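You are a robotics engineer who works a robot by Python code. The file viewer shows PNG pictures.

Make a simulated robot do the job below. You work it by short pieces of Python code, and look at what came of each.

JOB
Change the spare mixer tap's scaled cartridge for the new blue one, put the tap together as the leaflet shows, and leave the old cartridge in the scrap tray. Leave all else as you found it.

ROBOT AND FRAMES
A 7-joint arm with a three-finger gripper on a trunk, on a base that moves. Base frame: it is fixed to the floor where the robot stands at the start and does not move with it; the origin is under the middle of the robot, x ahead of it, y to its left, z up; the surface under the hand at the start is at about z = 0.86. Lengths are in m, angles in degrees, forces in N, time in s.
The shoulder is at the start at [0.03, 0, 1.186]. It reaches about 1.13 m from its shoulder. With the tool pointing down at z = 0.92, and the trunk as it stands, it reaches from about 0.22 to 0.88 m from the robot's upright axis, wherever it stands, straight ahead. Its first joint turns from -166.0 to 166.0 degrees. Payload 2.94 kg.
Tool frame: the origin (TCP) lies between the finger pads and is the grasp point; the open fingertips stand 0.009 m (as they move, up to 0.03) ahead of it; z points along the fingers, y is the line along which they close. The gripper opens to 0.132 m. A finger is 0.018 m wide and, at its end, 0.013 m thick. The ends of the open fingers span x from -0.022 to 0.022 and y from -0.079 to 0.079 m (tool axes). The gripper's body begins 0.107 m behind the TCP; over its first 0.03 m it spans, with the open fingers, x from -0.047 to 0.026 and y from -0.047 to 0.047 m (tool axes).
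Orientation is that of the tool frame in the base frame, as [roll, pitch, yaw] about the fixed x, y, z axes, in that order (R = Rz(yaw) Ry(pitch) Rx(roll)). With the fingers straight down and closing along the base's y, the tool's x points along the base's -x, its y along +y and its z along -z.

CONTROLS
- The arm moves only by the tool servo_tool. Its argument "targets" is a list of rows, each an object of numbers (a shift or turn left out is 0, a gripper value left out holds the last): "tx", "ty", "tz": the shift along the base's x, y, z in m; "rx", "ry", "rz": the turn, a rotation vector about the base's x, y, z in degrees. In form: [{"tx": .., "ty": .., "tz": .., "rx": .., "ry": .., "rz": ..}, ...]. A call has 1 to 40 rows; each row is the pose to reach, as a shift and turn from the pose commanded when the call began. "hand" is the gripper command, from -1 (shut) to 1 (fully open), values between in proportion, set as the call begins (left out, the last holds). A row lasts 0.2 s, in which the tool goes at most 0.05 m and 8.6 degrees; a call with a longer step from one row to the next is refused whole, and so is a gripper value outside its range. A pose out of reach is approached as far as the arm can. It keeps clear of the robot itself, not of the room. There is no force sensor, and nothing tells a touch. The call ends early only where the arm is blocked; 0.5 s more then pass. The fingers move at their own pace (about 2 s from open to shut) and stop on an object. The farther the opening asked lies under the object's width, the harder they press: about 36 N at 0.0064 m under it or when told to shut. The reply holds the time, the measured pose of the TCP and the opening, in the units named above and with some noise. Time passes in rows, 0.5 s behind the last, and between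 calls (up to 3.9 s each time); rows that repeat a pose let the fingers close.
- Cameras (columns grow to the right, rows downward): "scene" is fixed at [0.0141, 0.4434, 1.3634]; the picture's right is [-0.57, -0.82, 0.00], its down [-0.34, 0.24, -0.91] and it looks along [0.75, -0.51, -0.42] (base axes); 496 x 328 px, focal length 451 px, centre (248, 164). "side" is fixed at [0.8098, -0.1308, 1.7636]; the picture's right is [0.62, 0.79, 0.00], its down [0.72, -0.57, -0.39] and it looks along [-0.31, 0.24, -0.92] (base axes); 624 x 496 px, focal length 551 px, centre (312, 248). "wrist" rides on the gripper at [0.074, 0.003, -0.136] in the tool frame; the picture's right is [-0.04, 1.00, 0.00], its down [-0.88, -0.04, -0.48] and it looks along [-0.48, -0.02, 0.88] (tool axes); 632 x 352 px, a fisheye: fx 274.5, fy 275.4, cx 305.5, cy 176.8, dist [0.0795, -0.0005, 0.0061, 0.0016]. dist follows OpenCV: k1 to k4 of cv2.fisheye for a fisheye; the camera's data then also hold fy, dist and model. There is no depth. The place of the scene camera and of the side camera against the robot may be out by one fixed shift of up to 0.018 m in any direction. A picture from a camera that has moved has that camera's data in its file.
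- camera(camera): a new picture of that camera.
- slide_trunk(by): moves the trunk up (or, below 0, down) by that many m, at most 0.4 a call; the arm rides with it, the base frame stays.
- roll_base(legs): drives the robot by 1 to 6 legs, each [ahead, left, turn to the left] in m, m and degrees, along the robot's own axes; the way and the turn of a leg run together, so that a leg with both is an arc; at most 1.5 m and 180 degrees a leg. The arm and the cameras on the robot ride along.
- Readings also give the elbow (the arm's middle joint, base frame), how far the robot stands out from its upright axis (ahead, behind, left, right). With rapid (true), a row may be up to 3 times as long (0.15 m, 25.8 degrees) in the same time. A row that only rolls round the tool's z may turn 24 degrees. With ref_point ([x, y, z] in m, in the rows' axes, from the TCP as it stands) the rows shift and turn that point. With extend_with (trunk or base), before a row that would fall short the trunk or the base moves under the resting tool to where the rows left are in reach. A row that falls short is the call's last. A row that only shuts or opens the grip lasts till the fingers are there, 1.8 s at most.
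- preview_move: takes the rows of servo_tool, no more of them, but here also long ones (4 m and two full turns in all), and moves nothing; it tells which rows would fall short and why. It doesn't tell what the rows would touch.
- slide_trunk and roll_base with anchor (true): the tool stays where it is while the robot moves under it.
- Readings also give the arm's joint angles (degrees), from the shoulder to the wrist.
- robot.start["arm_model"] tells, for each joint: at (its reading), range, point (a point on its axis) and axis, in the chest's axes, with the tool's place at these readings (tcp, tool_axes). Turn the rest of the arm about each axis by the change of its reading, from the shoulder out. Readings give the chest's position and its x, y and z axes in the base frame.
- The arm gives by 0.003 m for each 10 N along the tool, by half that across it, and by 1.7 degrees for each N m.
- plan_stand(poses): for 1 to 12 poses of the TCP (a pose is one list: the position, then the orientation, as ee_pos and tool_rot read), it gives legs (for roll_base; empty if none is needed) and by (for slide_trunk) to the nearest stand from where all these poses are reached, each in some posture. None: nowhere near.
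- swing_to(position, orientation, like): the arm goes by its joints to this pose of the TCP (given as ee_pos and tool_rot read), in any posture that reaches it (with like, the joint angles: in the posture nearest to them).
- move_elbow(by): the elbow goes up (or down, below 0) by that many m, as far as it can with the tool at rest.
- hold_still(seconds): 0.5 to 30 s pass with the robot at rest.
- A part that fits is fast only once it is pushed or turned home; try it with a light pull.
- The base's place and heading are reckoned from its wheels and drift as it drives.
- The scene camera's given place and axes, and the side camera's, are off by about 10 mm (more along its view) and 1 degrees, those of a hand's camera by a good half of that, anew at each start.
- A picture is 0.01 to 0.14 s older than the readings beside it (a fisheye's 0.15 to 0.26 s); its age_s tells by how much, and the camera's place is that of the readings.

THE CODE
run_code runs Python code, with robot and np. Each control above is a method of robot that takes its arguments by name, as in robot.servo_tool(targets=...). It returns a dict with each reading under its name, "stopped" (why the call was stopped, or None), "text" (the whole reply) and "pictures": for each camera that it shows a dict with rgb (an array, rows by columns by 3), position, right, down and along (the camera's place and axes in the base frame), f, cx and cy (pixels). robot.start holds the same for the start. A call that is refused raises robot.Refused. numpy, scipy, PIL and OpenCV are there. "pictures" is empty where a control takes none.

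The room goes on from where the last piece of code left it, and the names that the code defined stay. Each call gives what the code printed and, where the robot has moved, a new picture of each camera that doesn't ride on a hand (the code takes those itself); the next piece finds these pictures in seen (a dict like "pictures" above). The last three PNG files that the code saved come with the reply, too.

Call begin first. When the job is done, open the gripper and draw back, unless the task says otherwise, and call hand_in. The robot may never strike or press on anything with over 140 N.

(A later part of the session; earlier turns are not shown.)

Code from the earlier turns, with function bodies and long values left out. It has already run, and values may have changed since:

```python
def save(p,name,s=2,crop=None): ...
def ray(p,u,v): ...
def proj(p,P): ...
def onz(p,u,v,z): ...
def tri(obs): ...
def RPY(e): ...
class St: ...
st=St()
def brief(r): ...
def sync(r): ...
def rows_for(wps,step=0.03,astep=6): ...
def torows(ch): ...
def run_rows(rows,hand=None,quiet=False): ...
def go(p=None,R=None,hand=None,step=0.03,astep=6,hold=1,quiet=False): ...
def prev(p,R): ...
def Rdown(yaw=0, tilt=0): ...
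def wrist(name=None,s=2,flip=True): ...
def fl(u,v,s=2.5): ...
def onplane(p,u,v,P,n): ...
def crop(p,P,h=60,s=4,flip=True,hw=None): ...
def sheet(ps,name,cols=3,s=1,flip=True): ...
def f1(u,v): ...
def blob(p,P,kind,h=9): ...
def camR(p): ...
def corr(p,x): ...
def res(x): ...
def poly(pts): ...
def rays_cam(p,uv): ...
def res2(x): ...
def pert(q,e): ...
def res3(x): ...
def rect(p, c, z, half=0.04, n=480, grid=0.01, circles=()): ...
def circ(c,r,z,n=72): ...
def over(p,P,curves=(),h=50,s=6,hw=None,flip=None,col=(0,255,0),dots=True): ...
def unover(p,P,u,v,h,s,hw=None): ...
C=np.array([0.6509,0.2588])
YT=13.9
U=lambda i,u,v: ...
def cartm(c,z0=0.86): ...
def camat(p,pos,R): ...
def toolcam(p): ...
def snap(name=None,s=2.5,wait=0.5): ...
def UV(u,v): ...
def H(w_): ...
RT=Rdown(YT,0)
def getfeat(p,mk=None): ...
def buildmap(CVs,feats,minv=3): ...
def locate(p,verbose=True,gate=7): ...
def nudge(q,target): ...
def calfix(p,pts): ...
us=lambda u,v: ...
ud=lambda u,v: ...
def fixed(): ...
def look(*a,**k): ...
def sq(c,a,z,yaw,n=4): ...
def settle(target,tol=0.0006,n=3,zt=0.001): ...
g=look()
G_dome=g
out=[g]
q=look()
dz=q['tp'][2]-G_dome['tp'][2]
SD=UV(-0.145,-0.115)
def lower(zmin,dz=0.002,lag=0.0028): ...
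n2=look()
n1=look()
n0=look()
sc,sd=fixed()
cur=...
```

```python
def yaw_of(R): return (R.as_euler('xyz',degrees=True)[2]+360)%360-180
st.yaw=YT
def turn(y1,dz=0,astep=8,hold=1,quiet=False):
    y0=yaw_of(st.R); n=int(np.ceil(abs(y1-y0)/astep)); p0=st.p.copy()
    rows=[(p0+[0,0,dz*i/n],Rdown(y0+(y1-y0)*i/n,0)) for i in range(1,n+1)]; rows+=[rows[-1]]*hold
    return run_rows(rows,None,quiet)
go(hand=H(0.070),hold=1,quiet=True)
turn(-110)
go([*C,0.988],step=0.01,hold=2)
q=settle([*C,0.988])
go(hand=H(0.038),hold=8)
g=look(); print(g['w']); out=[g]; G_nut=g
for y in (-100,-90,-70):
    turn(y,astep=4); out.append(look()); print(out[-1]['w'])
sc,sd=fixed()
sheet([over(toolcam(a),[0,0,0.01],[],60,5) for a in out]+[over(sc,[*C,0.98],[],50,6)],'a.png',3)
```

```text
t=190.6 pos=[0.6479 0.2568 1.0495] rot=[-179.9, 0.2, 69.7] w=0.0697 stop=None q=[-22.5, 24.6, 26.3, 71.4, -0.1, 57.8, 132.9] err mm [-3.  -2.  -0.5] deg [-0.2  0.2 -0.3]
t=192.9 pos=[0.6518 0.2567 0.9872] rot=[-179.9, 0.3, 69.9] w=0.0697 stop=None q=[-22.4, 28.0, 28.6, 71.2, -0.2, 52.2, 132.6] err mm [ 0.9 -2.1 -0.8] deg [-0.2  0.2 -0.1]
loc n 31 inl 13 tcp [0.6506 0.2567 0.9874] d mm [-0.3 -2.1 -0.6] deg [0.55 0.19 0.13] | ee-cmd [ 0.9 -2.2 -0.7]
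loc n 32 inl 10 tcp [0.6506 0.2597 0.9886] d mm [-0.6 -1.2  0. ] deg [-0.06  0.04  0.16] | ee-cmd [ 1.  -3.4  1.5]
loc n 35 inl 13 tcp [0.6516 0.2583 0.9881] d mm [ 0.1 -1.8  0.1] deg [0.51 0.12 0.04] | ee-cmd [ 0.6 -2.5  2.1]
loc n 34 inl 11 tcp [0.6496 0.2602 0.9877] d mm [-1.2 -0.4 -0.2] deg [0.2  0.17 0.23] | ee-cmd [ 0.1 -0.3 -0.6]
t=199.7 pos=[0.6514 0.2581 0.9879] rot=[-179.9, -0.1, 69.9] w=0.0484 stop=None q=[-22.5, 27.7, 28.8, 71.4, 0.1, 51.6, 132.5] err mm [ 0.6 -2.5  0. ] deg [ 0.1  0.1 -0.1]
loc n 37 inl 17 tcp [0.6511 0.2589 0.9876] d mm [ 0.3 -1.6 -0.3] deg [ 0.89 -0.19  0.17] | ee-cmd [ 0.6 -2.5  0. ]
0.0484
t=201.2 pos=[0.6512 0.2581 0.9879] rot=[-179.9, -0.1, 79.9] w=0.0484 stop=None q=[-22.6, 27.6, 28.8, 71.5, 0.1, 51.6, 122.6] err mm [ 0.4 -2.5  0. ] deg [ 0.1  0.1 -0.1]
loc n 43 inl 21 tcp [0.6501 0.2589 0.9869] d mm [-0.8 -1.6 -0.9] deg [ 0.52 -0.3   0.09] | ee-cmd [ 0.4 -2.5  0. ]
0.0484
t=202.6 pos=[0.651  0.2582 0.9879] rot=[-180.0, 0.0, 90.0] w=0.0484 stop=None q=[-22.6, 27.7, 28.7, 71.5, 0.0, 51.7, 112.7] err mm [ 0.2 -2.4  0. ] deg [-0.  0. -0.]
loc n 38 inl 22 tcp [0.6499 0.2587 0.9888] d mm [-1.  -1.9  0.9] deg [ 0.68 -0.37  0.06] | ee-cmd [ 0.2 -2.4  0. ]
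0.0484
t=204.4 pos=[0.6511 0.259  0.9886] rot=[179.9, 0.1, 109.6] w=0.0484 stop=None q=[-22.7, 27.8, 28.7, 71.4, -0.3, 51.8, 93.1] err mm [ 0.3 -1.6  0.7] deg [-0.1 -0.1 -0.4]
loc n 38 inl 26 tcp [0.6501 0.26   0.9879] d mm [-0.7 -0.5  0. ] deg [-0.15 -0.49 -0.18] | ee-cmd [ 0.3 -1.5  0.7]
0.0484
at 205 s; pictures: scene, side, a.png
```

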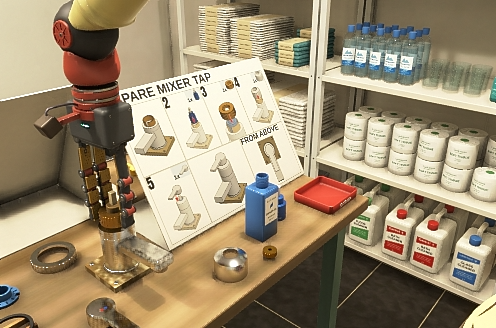

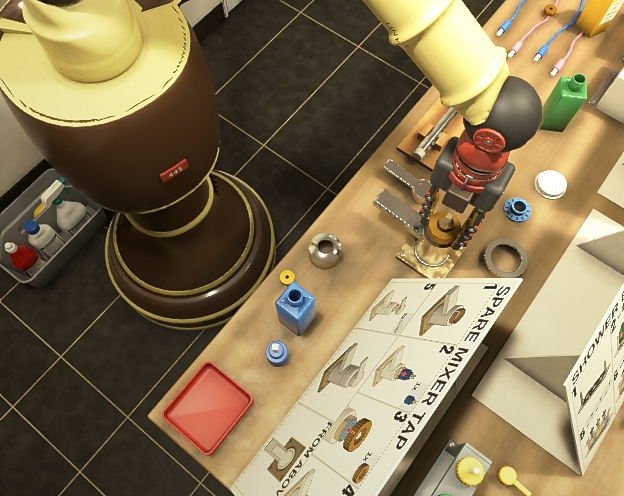

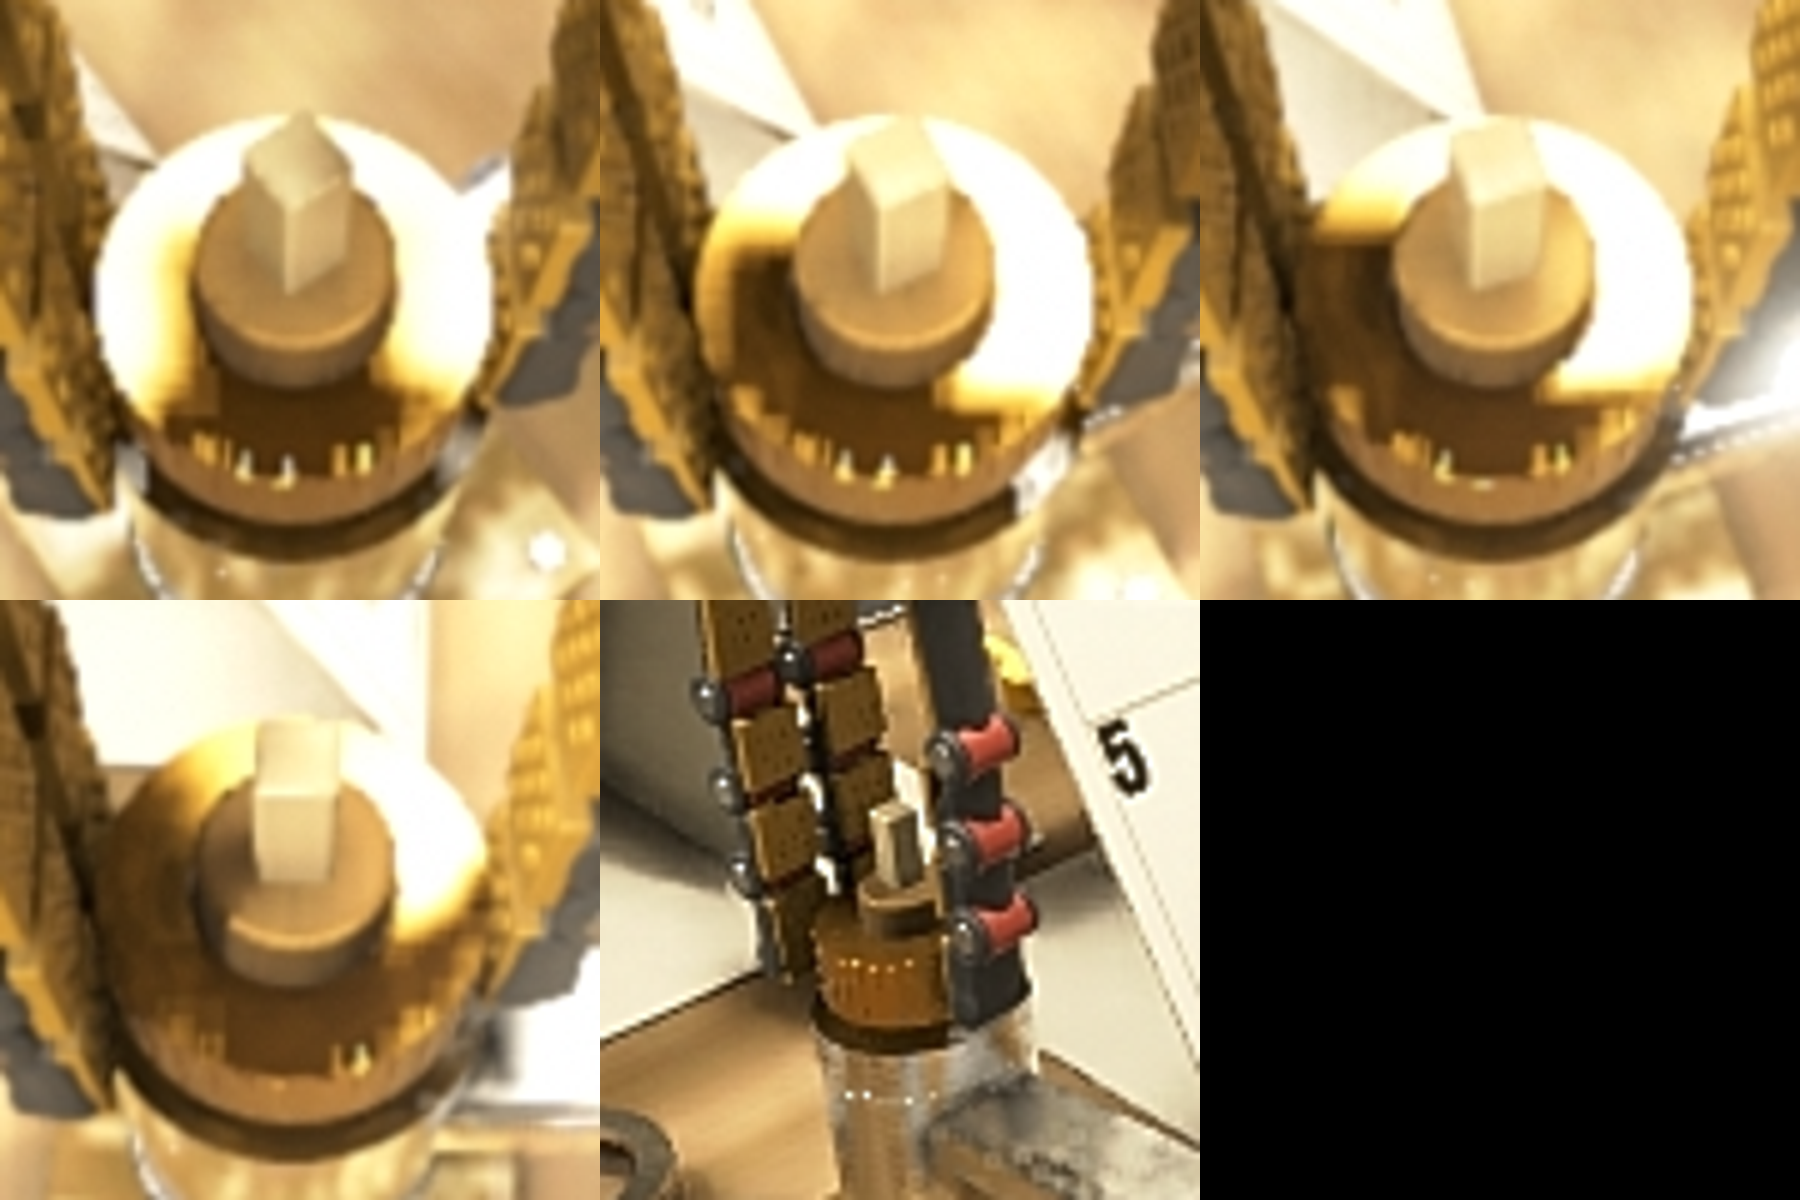

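```python
out=[]
for y in (-30,14,60,100):
    turn(y,dz=0.0006); out.append(look()); print(out[-1]['w'])
sc,sd=fixed()
sheet([over(toolcam(a),[0,0,0.01],[],60,5) for a in out]+[over(sc,[*C,0.98],[],50,6),over(sd,[*C,0.98],[],100,3)],'a.png',3)
```

```text
t=206.3 pos=[0.6495 0.2572 0.9877] rot=[-180.0, 0.4, 149.7] w=0.0484 stop=None q=[-22.7, 27.7, 28.7, 71.7, -0.4, 51.5, 53.3] err mm [-1.3 -3.4 -0.8] deg [-0.2 -0.3 -0.3]
loc n 44 inl 35 tcp [0.6504 0.2592 0.9877] d mm [-0.4 -1.4 -0.8] deg [-0.24 -0.23 -0.13] | ee-cmd [-1.3 -3.4 -0.8]
0.0484
t=208.3 pos=[0.6515 0.2579 0.9889] rot=[-179.9, 0.1, -166.0] w=0.0484 stop=None q=[-22.6, 27.9, 28.5, 71.5, -0.1, 51.8, 8.7] err mm [ 0.7 -2.7 -0.2] deg [-0.1 -0.1 -0. ]
loc n 163 inl 131 tcp [0.6502 0.2584 0.988 ] d mm [-0.6 -2.2 -1.1] deg [-0.08  0.07  0.05] | ee-cmd [ 0.7 -2.7 -0.2]
0.0484
t=210.4 pos=[0.6511 0.2562 0.9883] rot=[180.0, -0.1, -120.5] w=0.0484 stop=None q=[-22.6, 27.9, 28.4, 71.5, -0.2, 51.9, -36.8] err mm [ 0.3 -4.4 -1.4] deg [-0.1  0.1 -0.5]
loc n 81 inl 60 tcp [0.6505 0.258  0.9885] d mm [-0.3 -2.6 -1.2] deg [-0.29 -0.01 -0.13] | ee-cmd [ 0.3 -4.4 -1.4]
0.0484
t=212.2 pos=[0.6508 0.2568 0.9893] rot=[-180.0, -0.3, -80.1] w=0.0484 stop=None q=[-22.6, 27.8, 28.4, 71.7, -0.4, 51.8, -77.0] err mm [-0.  -3.8 -1. ] deg [-0.3 -0.1 -0.1]
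loc n 28 inl 21 tcp [0.6513 0.2577 0.9885] d mm [ 0.5 -2.9 -1.8] deg [-0.28 -0.12 -0.06] | ee-cmd [-0.  -3.8 -1. ]
0.0484
at 213 s; pictures: scene, side, a.png
```

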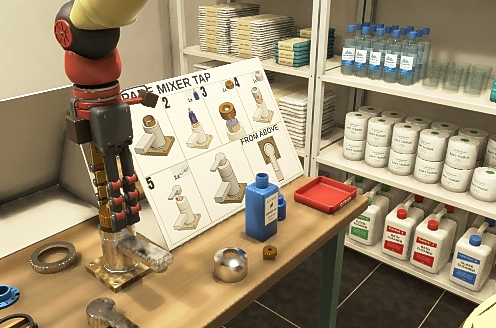

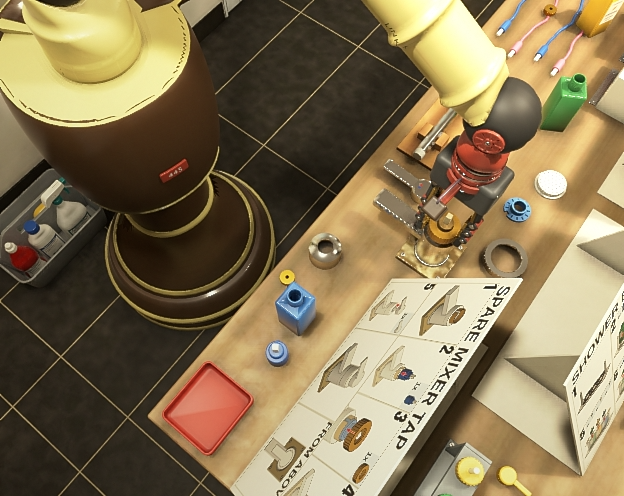

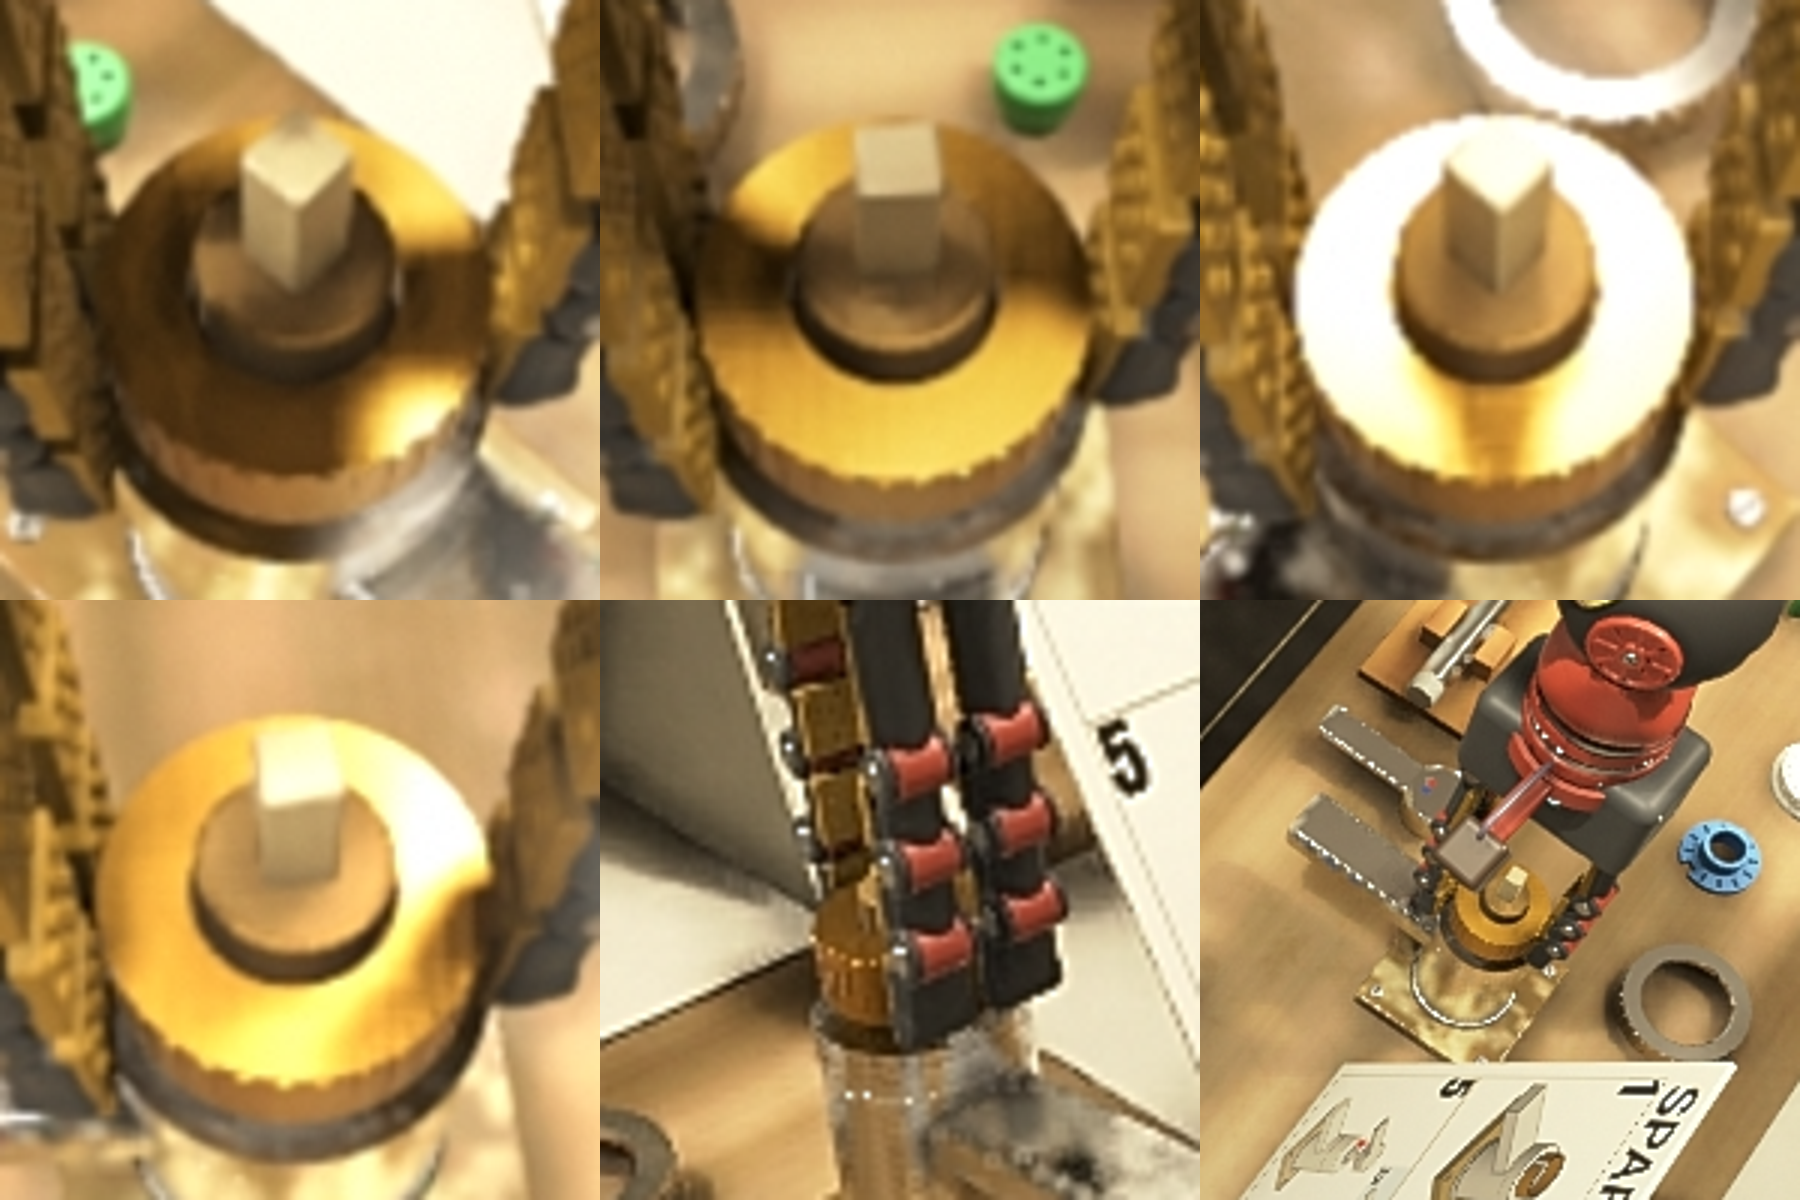

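```python
total=210; zn=0.989
go([*C,zn],hold=1,quiet=True)
def stroke(y0,y1,z,marks,bias=0.002,pitch=0.002):
    go(hand=H(0.068),hold=3,quiet=True)
    turn(y0,quiet=True); go([*C,z],hold=2,quiet=True)
    go(hand=H(0.038),hold=5,quiet=True)
    go(st.p+[0,0,bias],hold=0,quiet=True)
    out=[]
    for y in marks:
        turn(y,dz=pitch*(y-yaw_of(st.R))/360,quiet=True); a=locate(snap(),False); out.append(a)
        print(y,'cmd z',round(st.p[2],4),'ee',a['ee'],'loc',a['tp'],'yaw err',round(yaw_of(RPY(a['rot']))-y,1),a['w'])
    return out
out=stroke(-120,100,zn,[-76,-30,14,60,100]); total+=220
sc,sd=fixed()
sheet([over(toolcam(a),[0,0,0.01],[],60,5) for a in out]+[over(sc,[*C,0.98],[],50,6)],'a.png',3)
```

```text
-76 cmd z 0.9912 ee [0.6512 0.2576 0.989 ] loc [0.6503 0.2579 0.9896] yaw err 0.0 0.0486
-30 cmd z 0.9915 ee [0.6512 0.2575 0.9892] loc [0.6511 0.2584 0.9894] yaw err 0.2 0.0478
14 cmd z 0.9917 ee [0.6518 0.2574 0.9902] loc [0.6512 0.2585 0.9898] yaw err 0.2 0.0484
60 cmd z 0.992 ee [0.652  0.2575 0.9904] loc [0.6512 0.2586 0.9902] yaw err 0.0 0.0484
100 cmd z 0.9922 ee [0.6521 0.2576 0.9906] loc [0.6513 0.2582 0.9908] yaw err -0.1 0.0483
at 235 s; pictures: scene, side, a.png
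```

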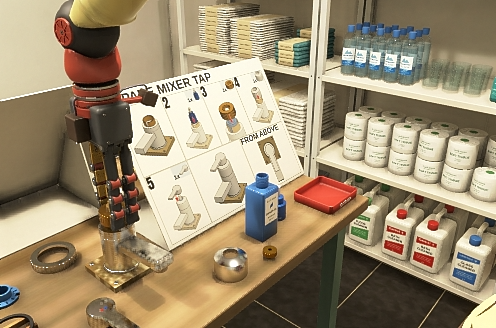

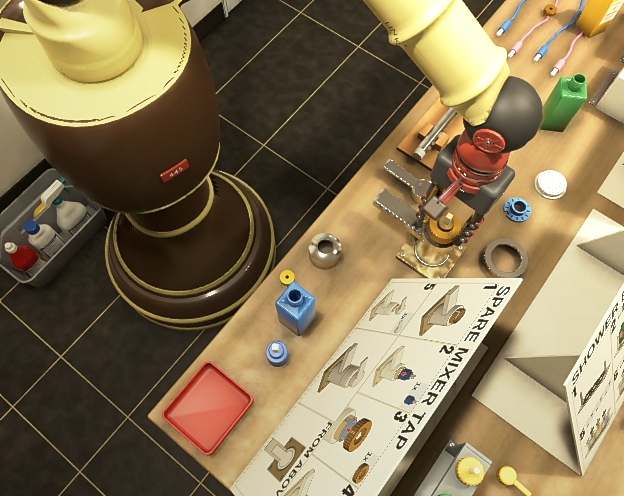

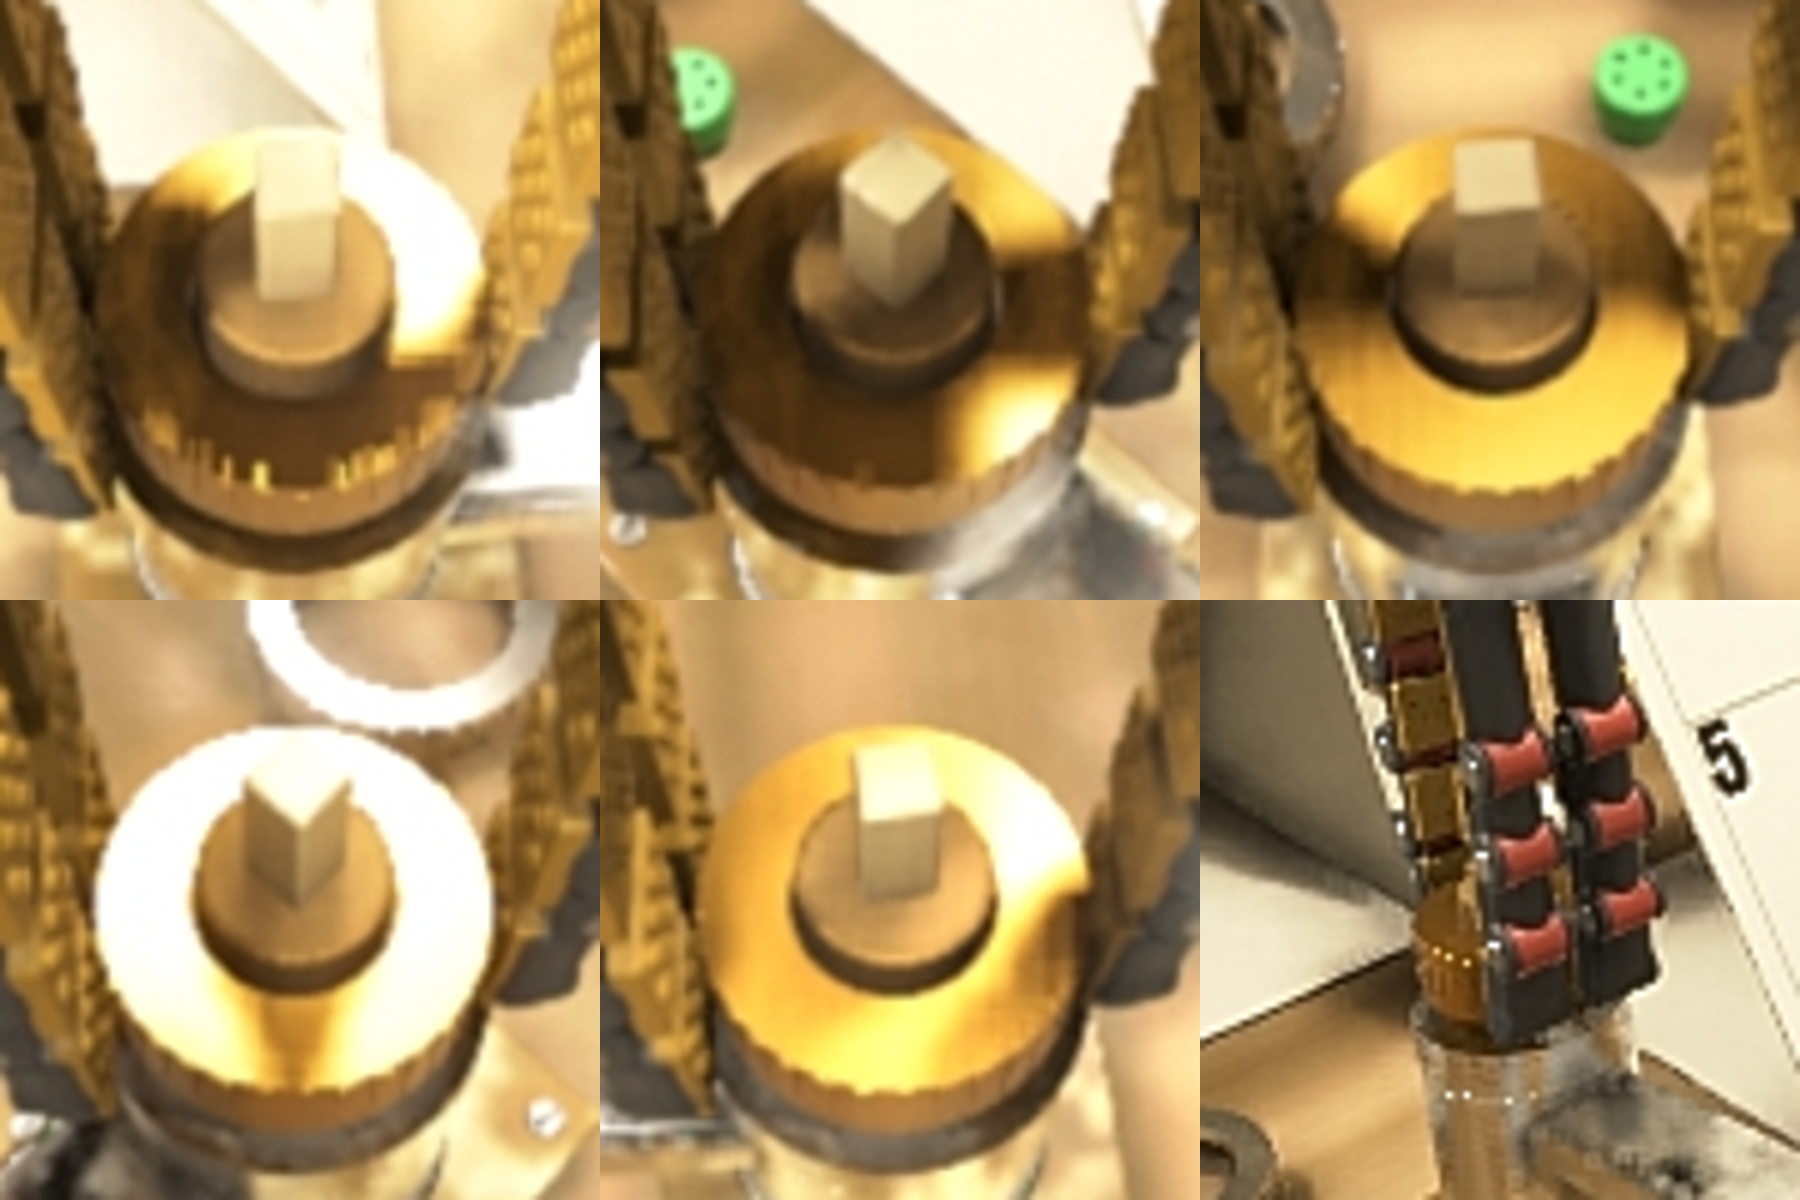

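```python
zn=0.9905
go([*C,zn],hold=1,quiet=True)
out=stroke(-120,100,zn,[-76,-30,14,60,100],bias=0.003,pitch=0.0025); total+=220
sc,sd=fixed()
sheet([over(toolcam(a),[0,0,0.01],[],60,5) for a in out]+[over(sc,[*C,0.98],[],50,6)],'a.png',3)
```

```text
-76 cmd z 0.9938 ee [0.6518 0.2585 0.9902] loc [0.6503 0.2583 0.9903] yaw err -0.1 0.0485
-30 cmd z 0.9941 ee [0.6511 0.2573 0.9903] loc [0.6508 0.2585 0.9895] yaw err -0.2 0.0485
14 cmd z 0.9944 ee [0.6512 0.2569 0.9905] loc [0.6508 0.2585 0.9899] yaw err 0.2 0.0485
60 cmd z 0.9948 ee [0.6513 0.2573 0.9905] loc [0.6506 0.2584 0.9906] yaw err -0.1 0.0485
100 cmd z 0.995 ee [0.6517 0.2573 0.9907] loc [0.6507 0.2583 0.9917] yaw err -0.2 0.0485
at 257 s; pictures: scene, side, a.png
```

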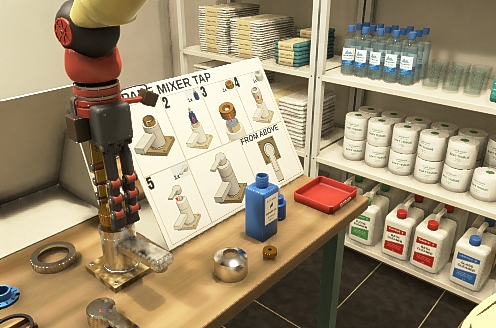

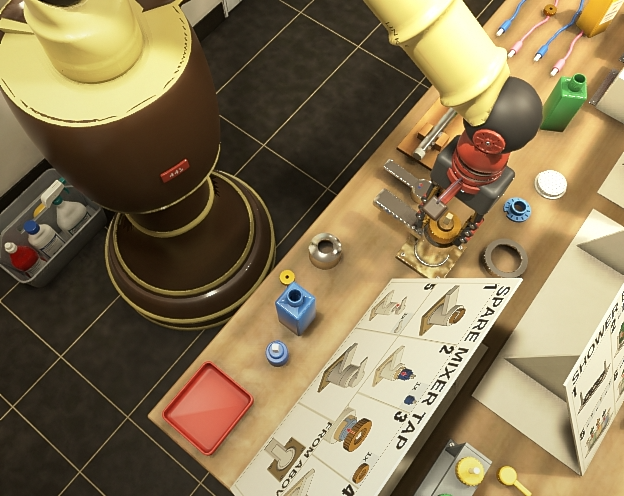

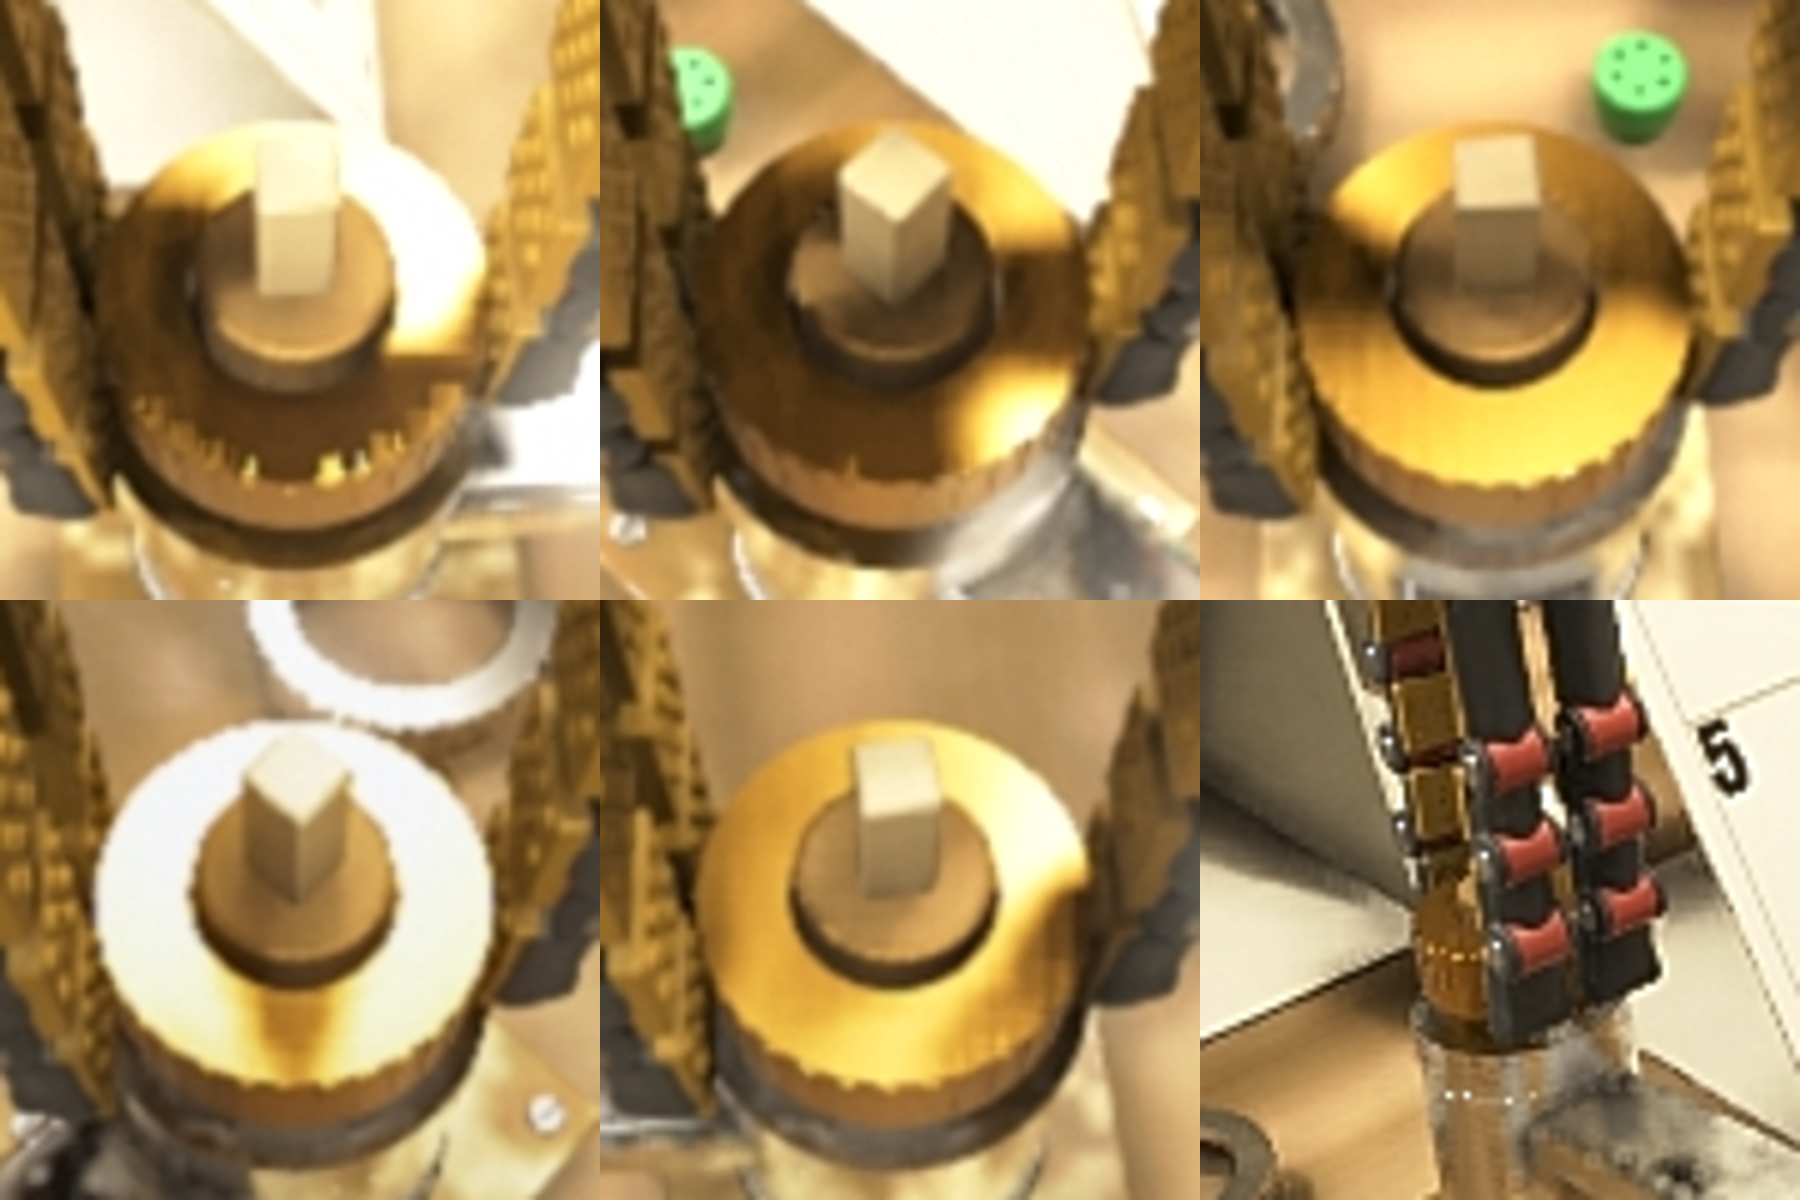

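```python
free=False
for k in range(2):
    zn+=0.001
    go([*C,zn],hold=1,quiet=True)
    out=stroke(-120,100,zn,[-76,-30,14,60,100],bias=0.0035,pitch=0.0015); total+=220
    lag=st.p[2]-np.mean([out[-1]['ee'][2],out[-1]['tp'][2]]); print('total',total,'lag',lag)
    if lag<0.0018: free=True; break
sc,sd=fixed()
sheet([over(toolcam(a),[0,0,0.01],[],60,5) for a in out]+[over(sc,[*C,0.98],[],50,6)],'a.png',3)
```

```text
-76 cmd z 0.9952 ee [0.652  0.2568 0.9922] loc [0.6506 0.2577 0.992 ] yaw err -0.1 0.0484
-30 cmd z 0.9954 ee [0.6524 0.2569 0.9918] loc [0.6517 0.2584 0.9919] yaw err 0.2 0.0484
14 cmd z 0.9956 ee [0.6525 0.2573 0.9919] loc [0.6518 0.2589 0.992 ] yaw err 0.1 0.0484
60 cmd z 0.9958 ee [0.6523 0.2577 0.9916] loc [0.6513 0.2594 0.9923] yaw err -0.1 0.0484
100 cmd z 0.9959 ee [0.6519 0.2578 0.9918] loc [0.65   0.2596 0.9939] yaw err 0.1 0.0484
total 870 lag 0.003055012363168408
-76 cmd z 0.9962 ee [0.6512 0.2564 0.9919] loc [0.6509 0.2573 0.9925] yaw err 0.1 0.0485
-30 cmd z 0.9964 ee [0.6513 0.2555 0.9927] loc [0.6515 0.2584 0.9925] yaw err 0.0 0.0485
14 cmd z 0.9966 ee [0.6533 0.2576 0.9927] loc [0.652  0.2589 0.9928] yaw err 0.2 0.0485
60 cmd z 0.9968 ee [0.653  0.2581 0.9929] loc [0.6513 0.2594 0.9933] yaw err 0.1 0.0485
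100 cmd z 0.9969 ee [0.6511 0.2574 0.9973] loc [0.6507 0.2586 0.9969] yaw err 0.0 0.0485
total 1090 lag -0.00017214749364868887
at 301 s; pictures: scene, side, a.png
```

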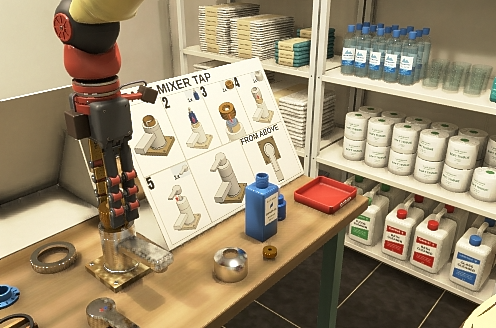

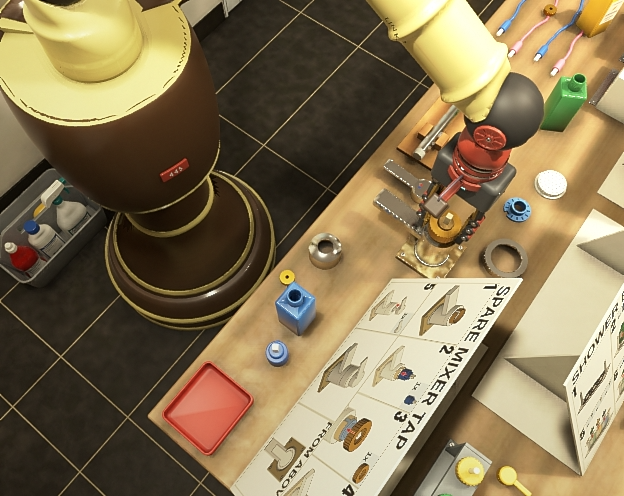

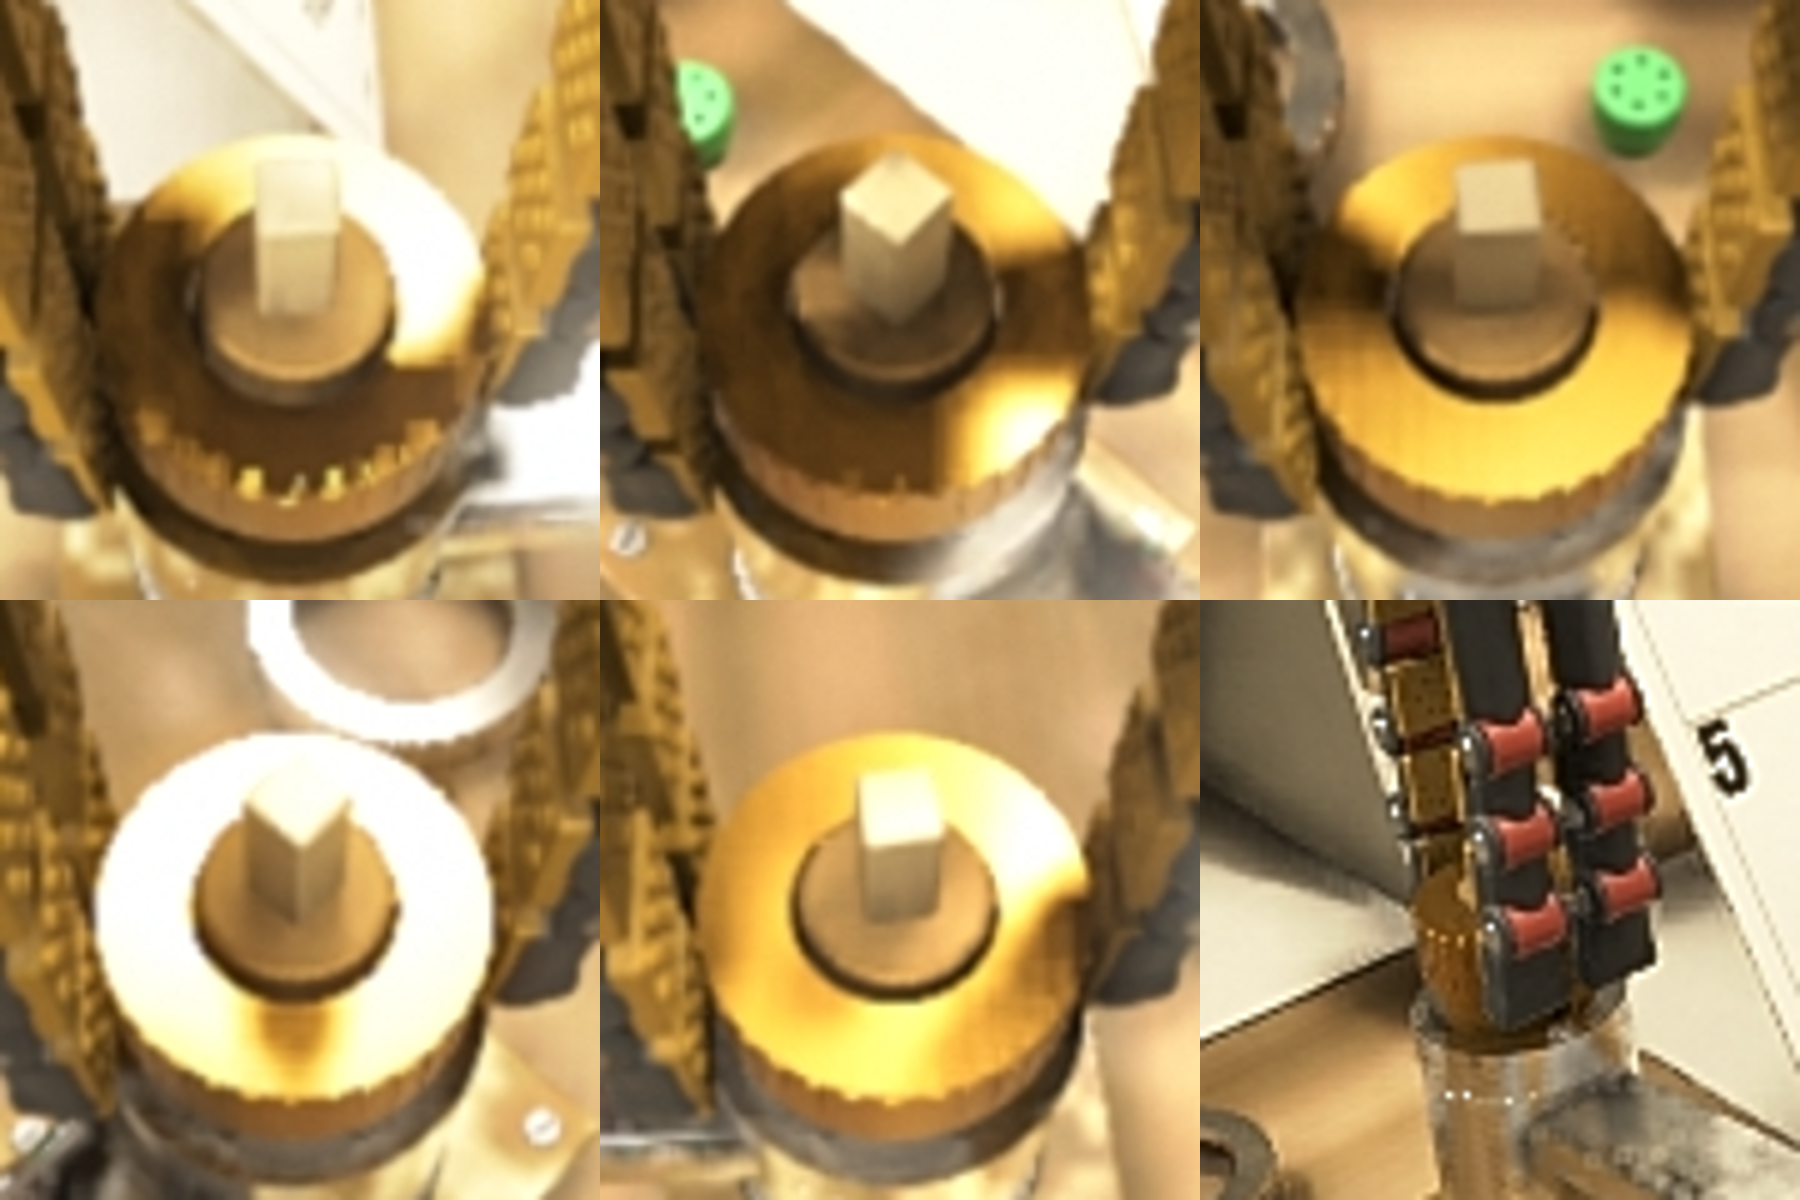

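```python
go([*C,1.005],step=0.002,hold=1); 
go([*C,1.06],step=0.005,hold=1)
turn(YT)
q=look(); sc,sd=fixed()
sheet([over(sc,[*C,1.0],[],60,6),over(toolcam(q),[0,0,0.02],[],60,6)],'a.png',2)
```

```text
t=302.2 pos=[0.6513 0.2558 1.0052] rot=[179.9, 0.0, -80.1] w=0.0485 stop=None q=[-22.5, 27.6, 26.4, 72.6, 0.1, 53.2, -77.6] err mm [ 0.4 -3.   0.2] deg [-0.   0.1 -0.1]
t=304.8 pos=[0.6506 0.2579 1.0606] rot=[179.9, 0.0, -80.1] w=0.0485 stop=None q=[-22.5, 25.0, 24.0, 72.3, 0.0, 58.5, -77.5] err mm [-0.3 -0.9  0.6] deg [-0.   0.1 -0.1]
t=307.4 pos=[0.6501 0.2573 1.0605] rot=[179.8, 0.0, -165.9] w=0.0485 stop=None q=[-22.4, 24.8, 24.1, 72.6, 0.2, 58.2, 8.3] err mm [-0.8 -1.5  0.5] deg [0.2 0.  0.2]
loc n 243 inl 220 tcp [0.6499 0.2589 1.0605] d mm [-1.   0.1  0.5] deg [0.08 0.1  0.18] | ee-cmd [ 1.1 -1.2  0.3]
at 308 s; pictures: scene, side, a.png
```

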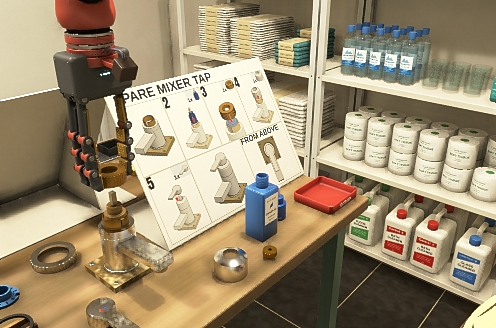

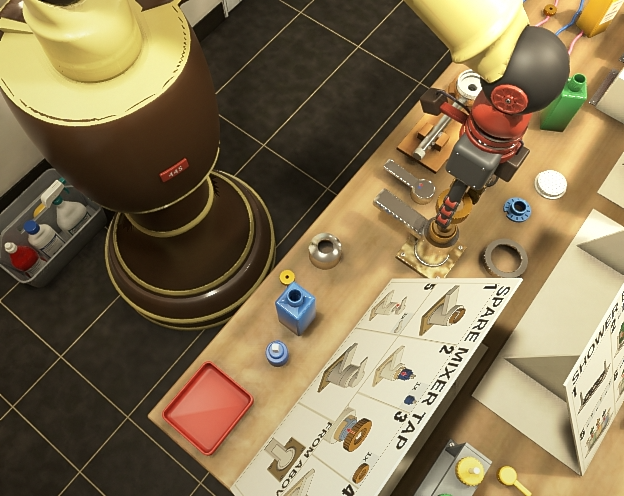

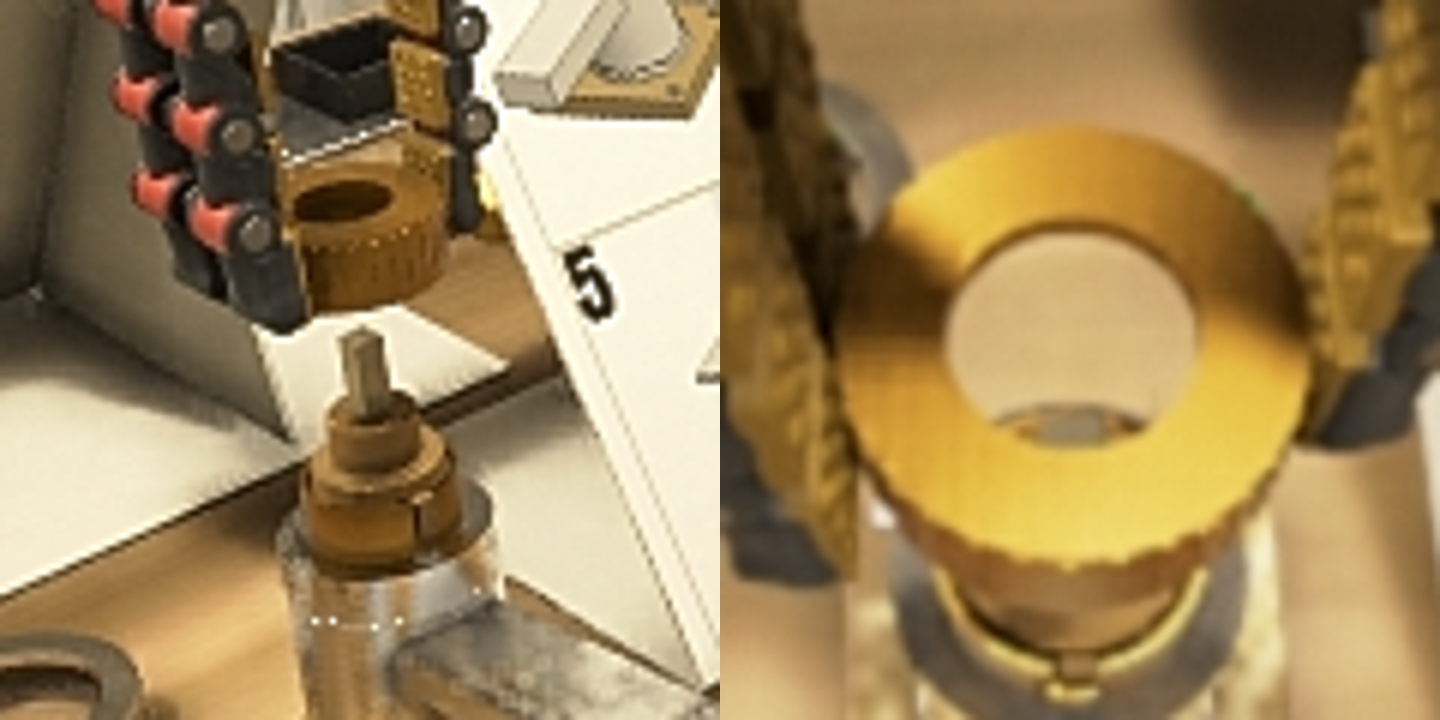

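```python
SN=UV(-0.072,-0.125)
go([*SN,1.06]); go([*SN,0.93],step=0.02); go([*SN,0.899],step=0.006,hold=2)
lower(0.888,lag=0.0025)
pn_=snap('w.png',2)
```

```text
t=309.6 pos=[0.6081 0.1203 1.0613] rot=[179.9, 0.1, -165.8] w=0.0485 stop=None q=[-11.5, 13.1, 28.7, 85.7, 0.2, 52.2, -2.8] err mm [-2.9  0.1  1.3] deg [ 0.1 -0.1  0.3]
t=311.6 pos=[0.6139 0.12   0.9324] rot=[179.8, 0.1, -165.9] w=0.0485 stop=None q=[-11.5, 21.7, 34.3, 84.0, 0.3, 39.7, -2.9] err mm [ 2.9 -0.2  2.4] deg [ 0.2 -0.   0.2]
t=313.3 pos=[0.6106 0.118  0.8999] rot=[179.8, 0.1, -165.9] w=0.0485 stop=None q=[-11.4, 23.4, 35.5, 83.5, 0.3, 37.2, -3.0] err mm [-0.4 -2.2  0.9] deg [ 0.2 -0.   0.2]
0.897 [0.6112, 0.1182, 0.8965] [179.8, 0.1, -165.9] -0.5
0.895 [0.6117, 0.1178, 0.8959] [179.8, 0.1, -165.9] 0.9
0.893 [0.6108, 0.1194, 0.8932] [179.8, 0.1, -165.9] 0.2
0.891 [0.6107, 0.1194, 0.8906] [179.9, 0.1, -165.9] -0.4
0.889 [0.6103, 0.1196, 0.8905] [179.9, 0.2, -165.8] 1.5
0.887 [0.6104, 0.1193, 0.8915] [-180.0, 0.2, -165.8] 4.5
at 317 s; pictures: scene, side, w.png
```

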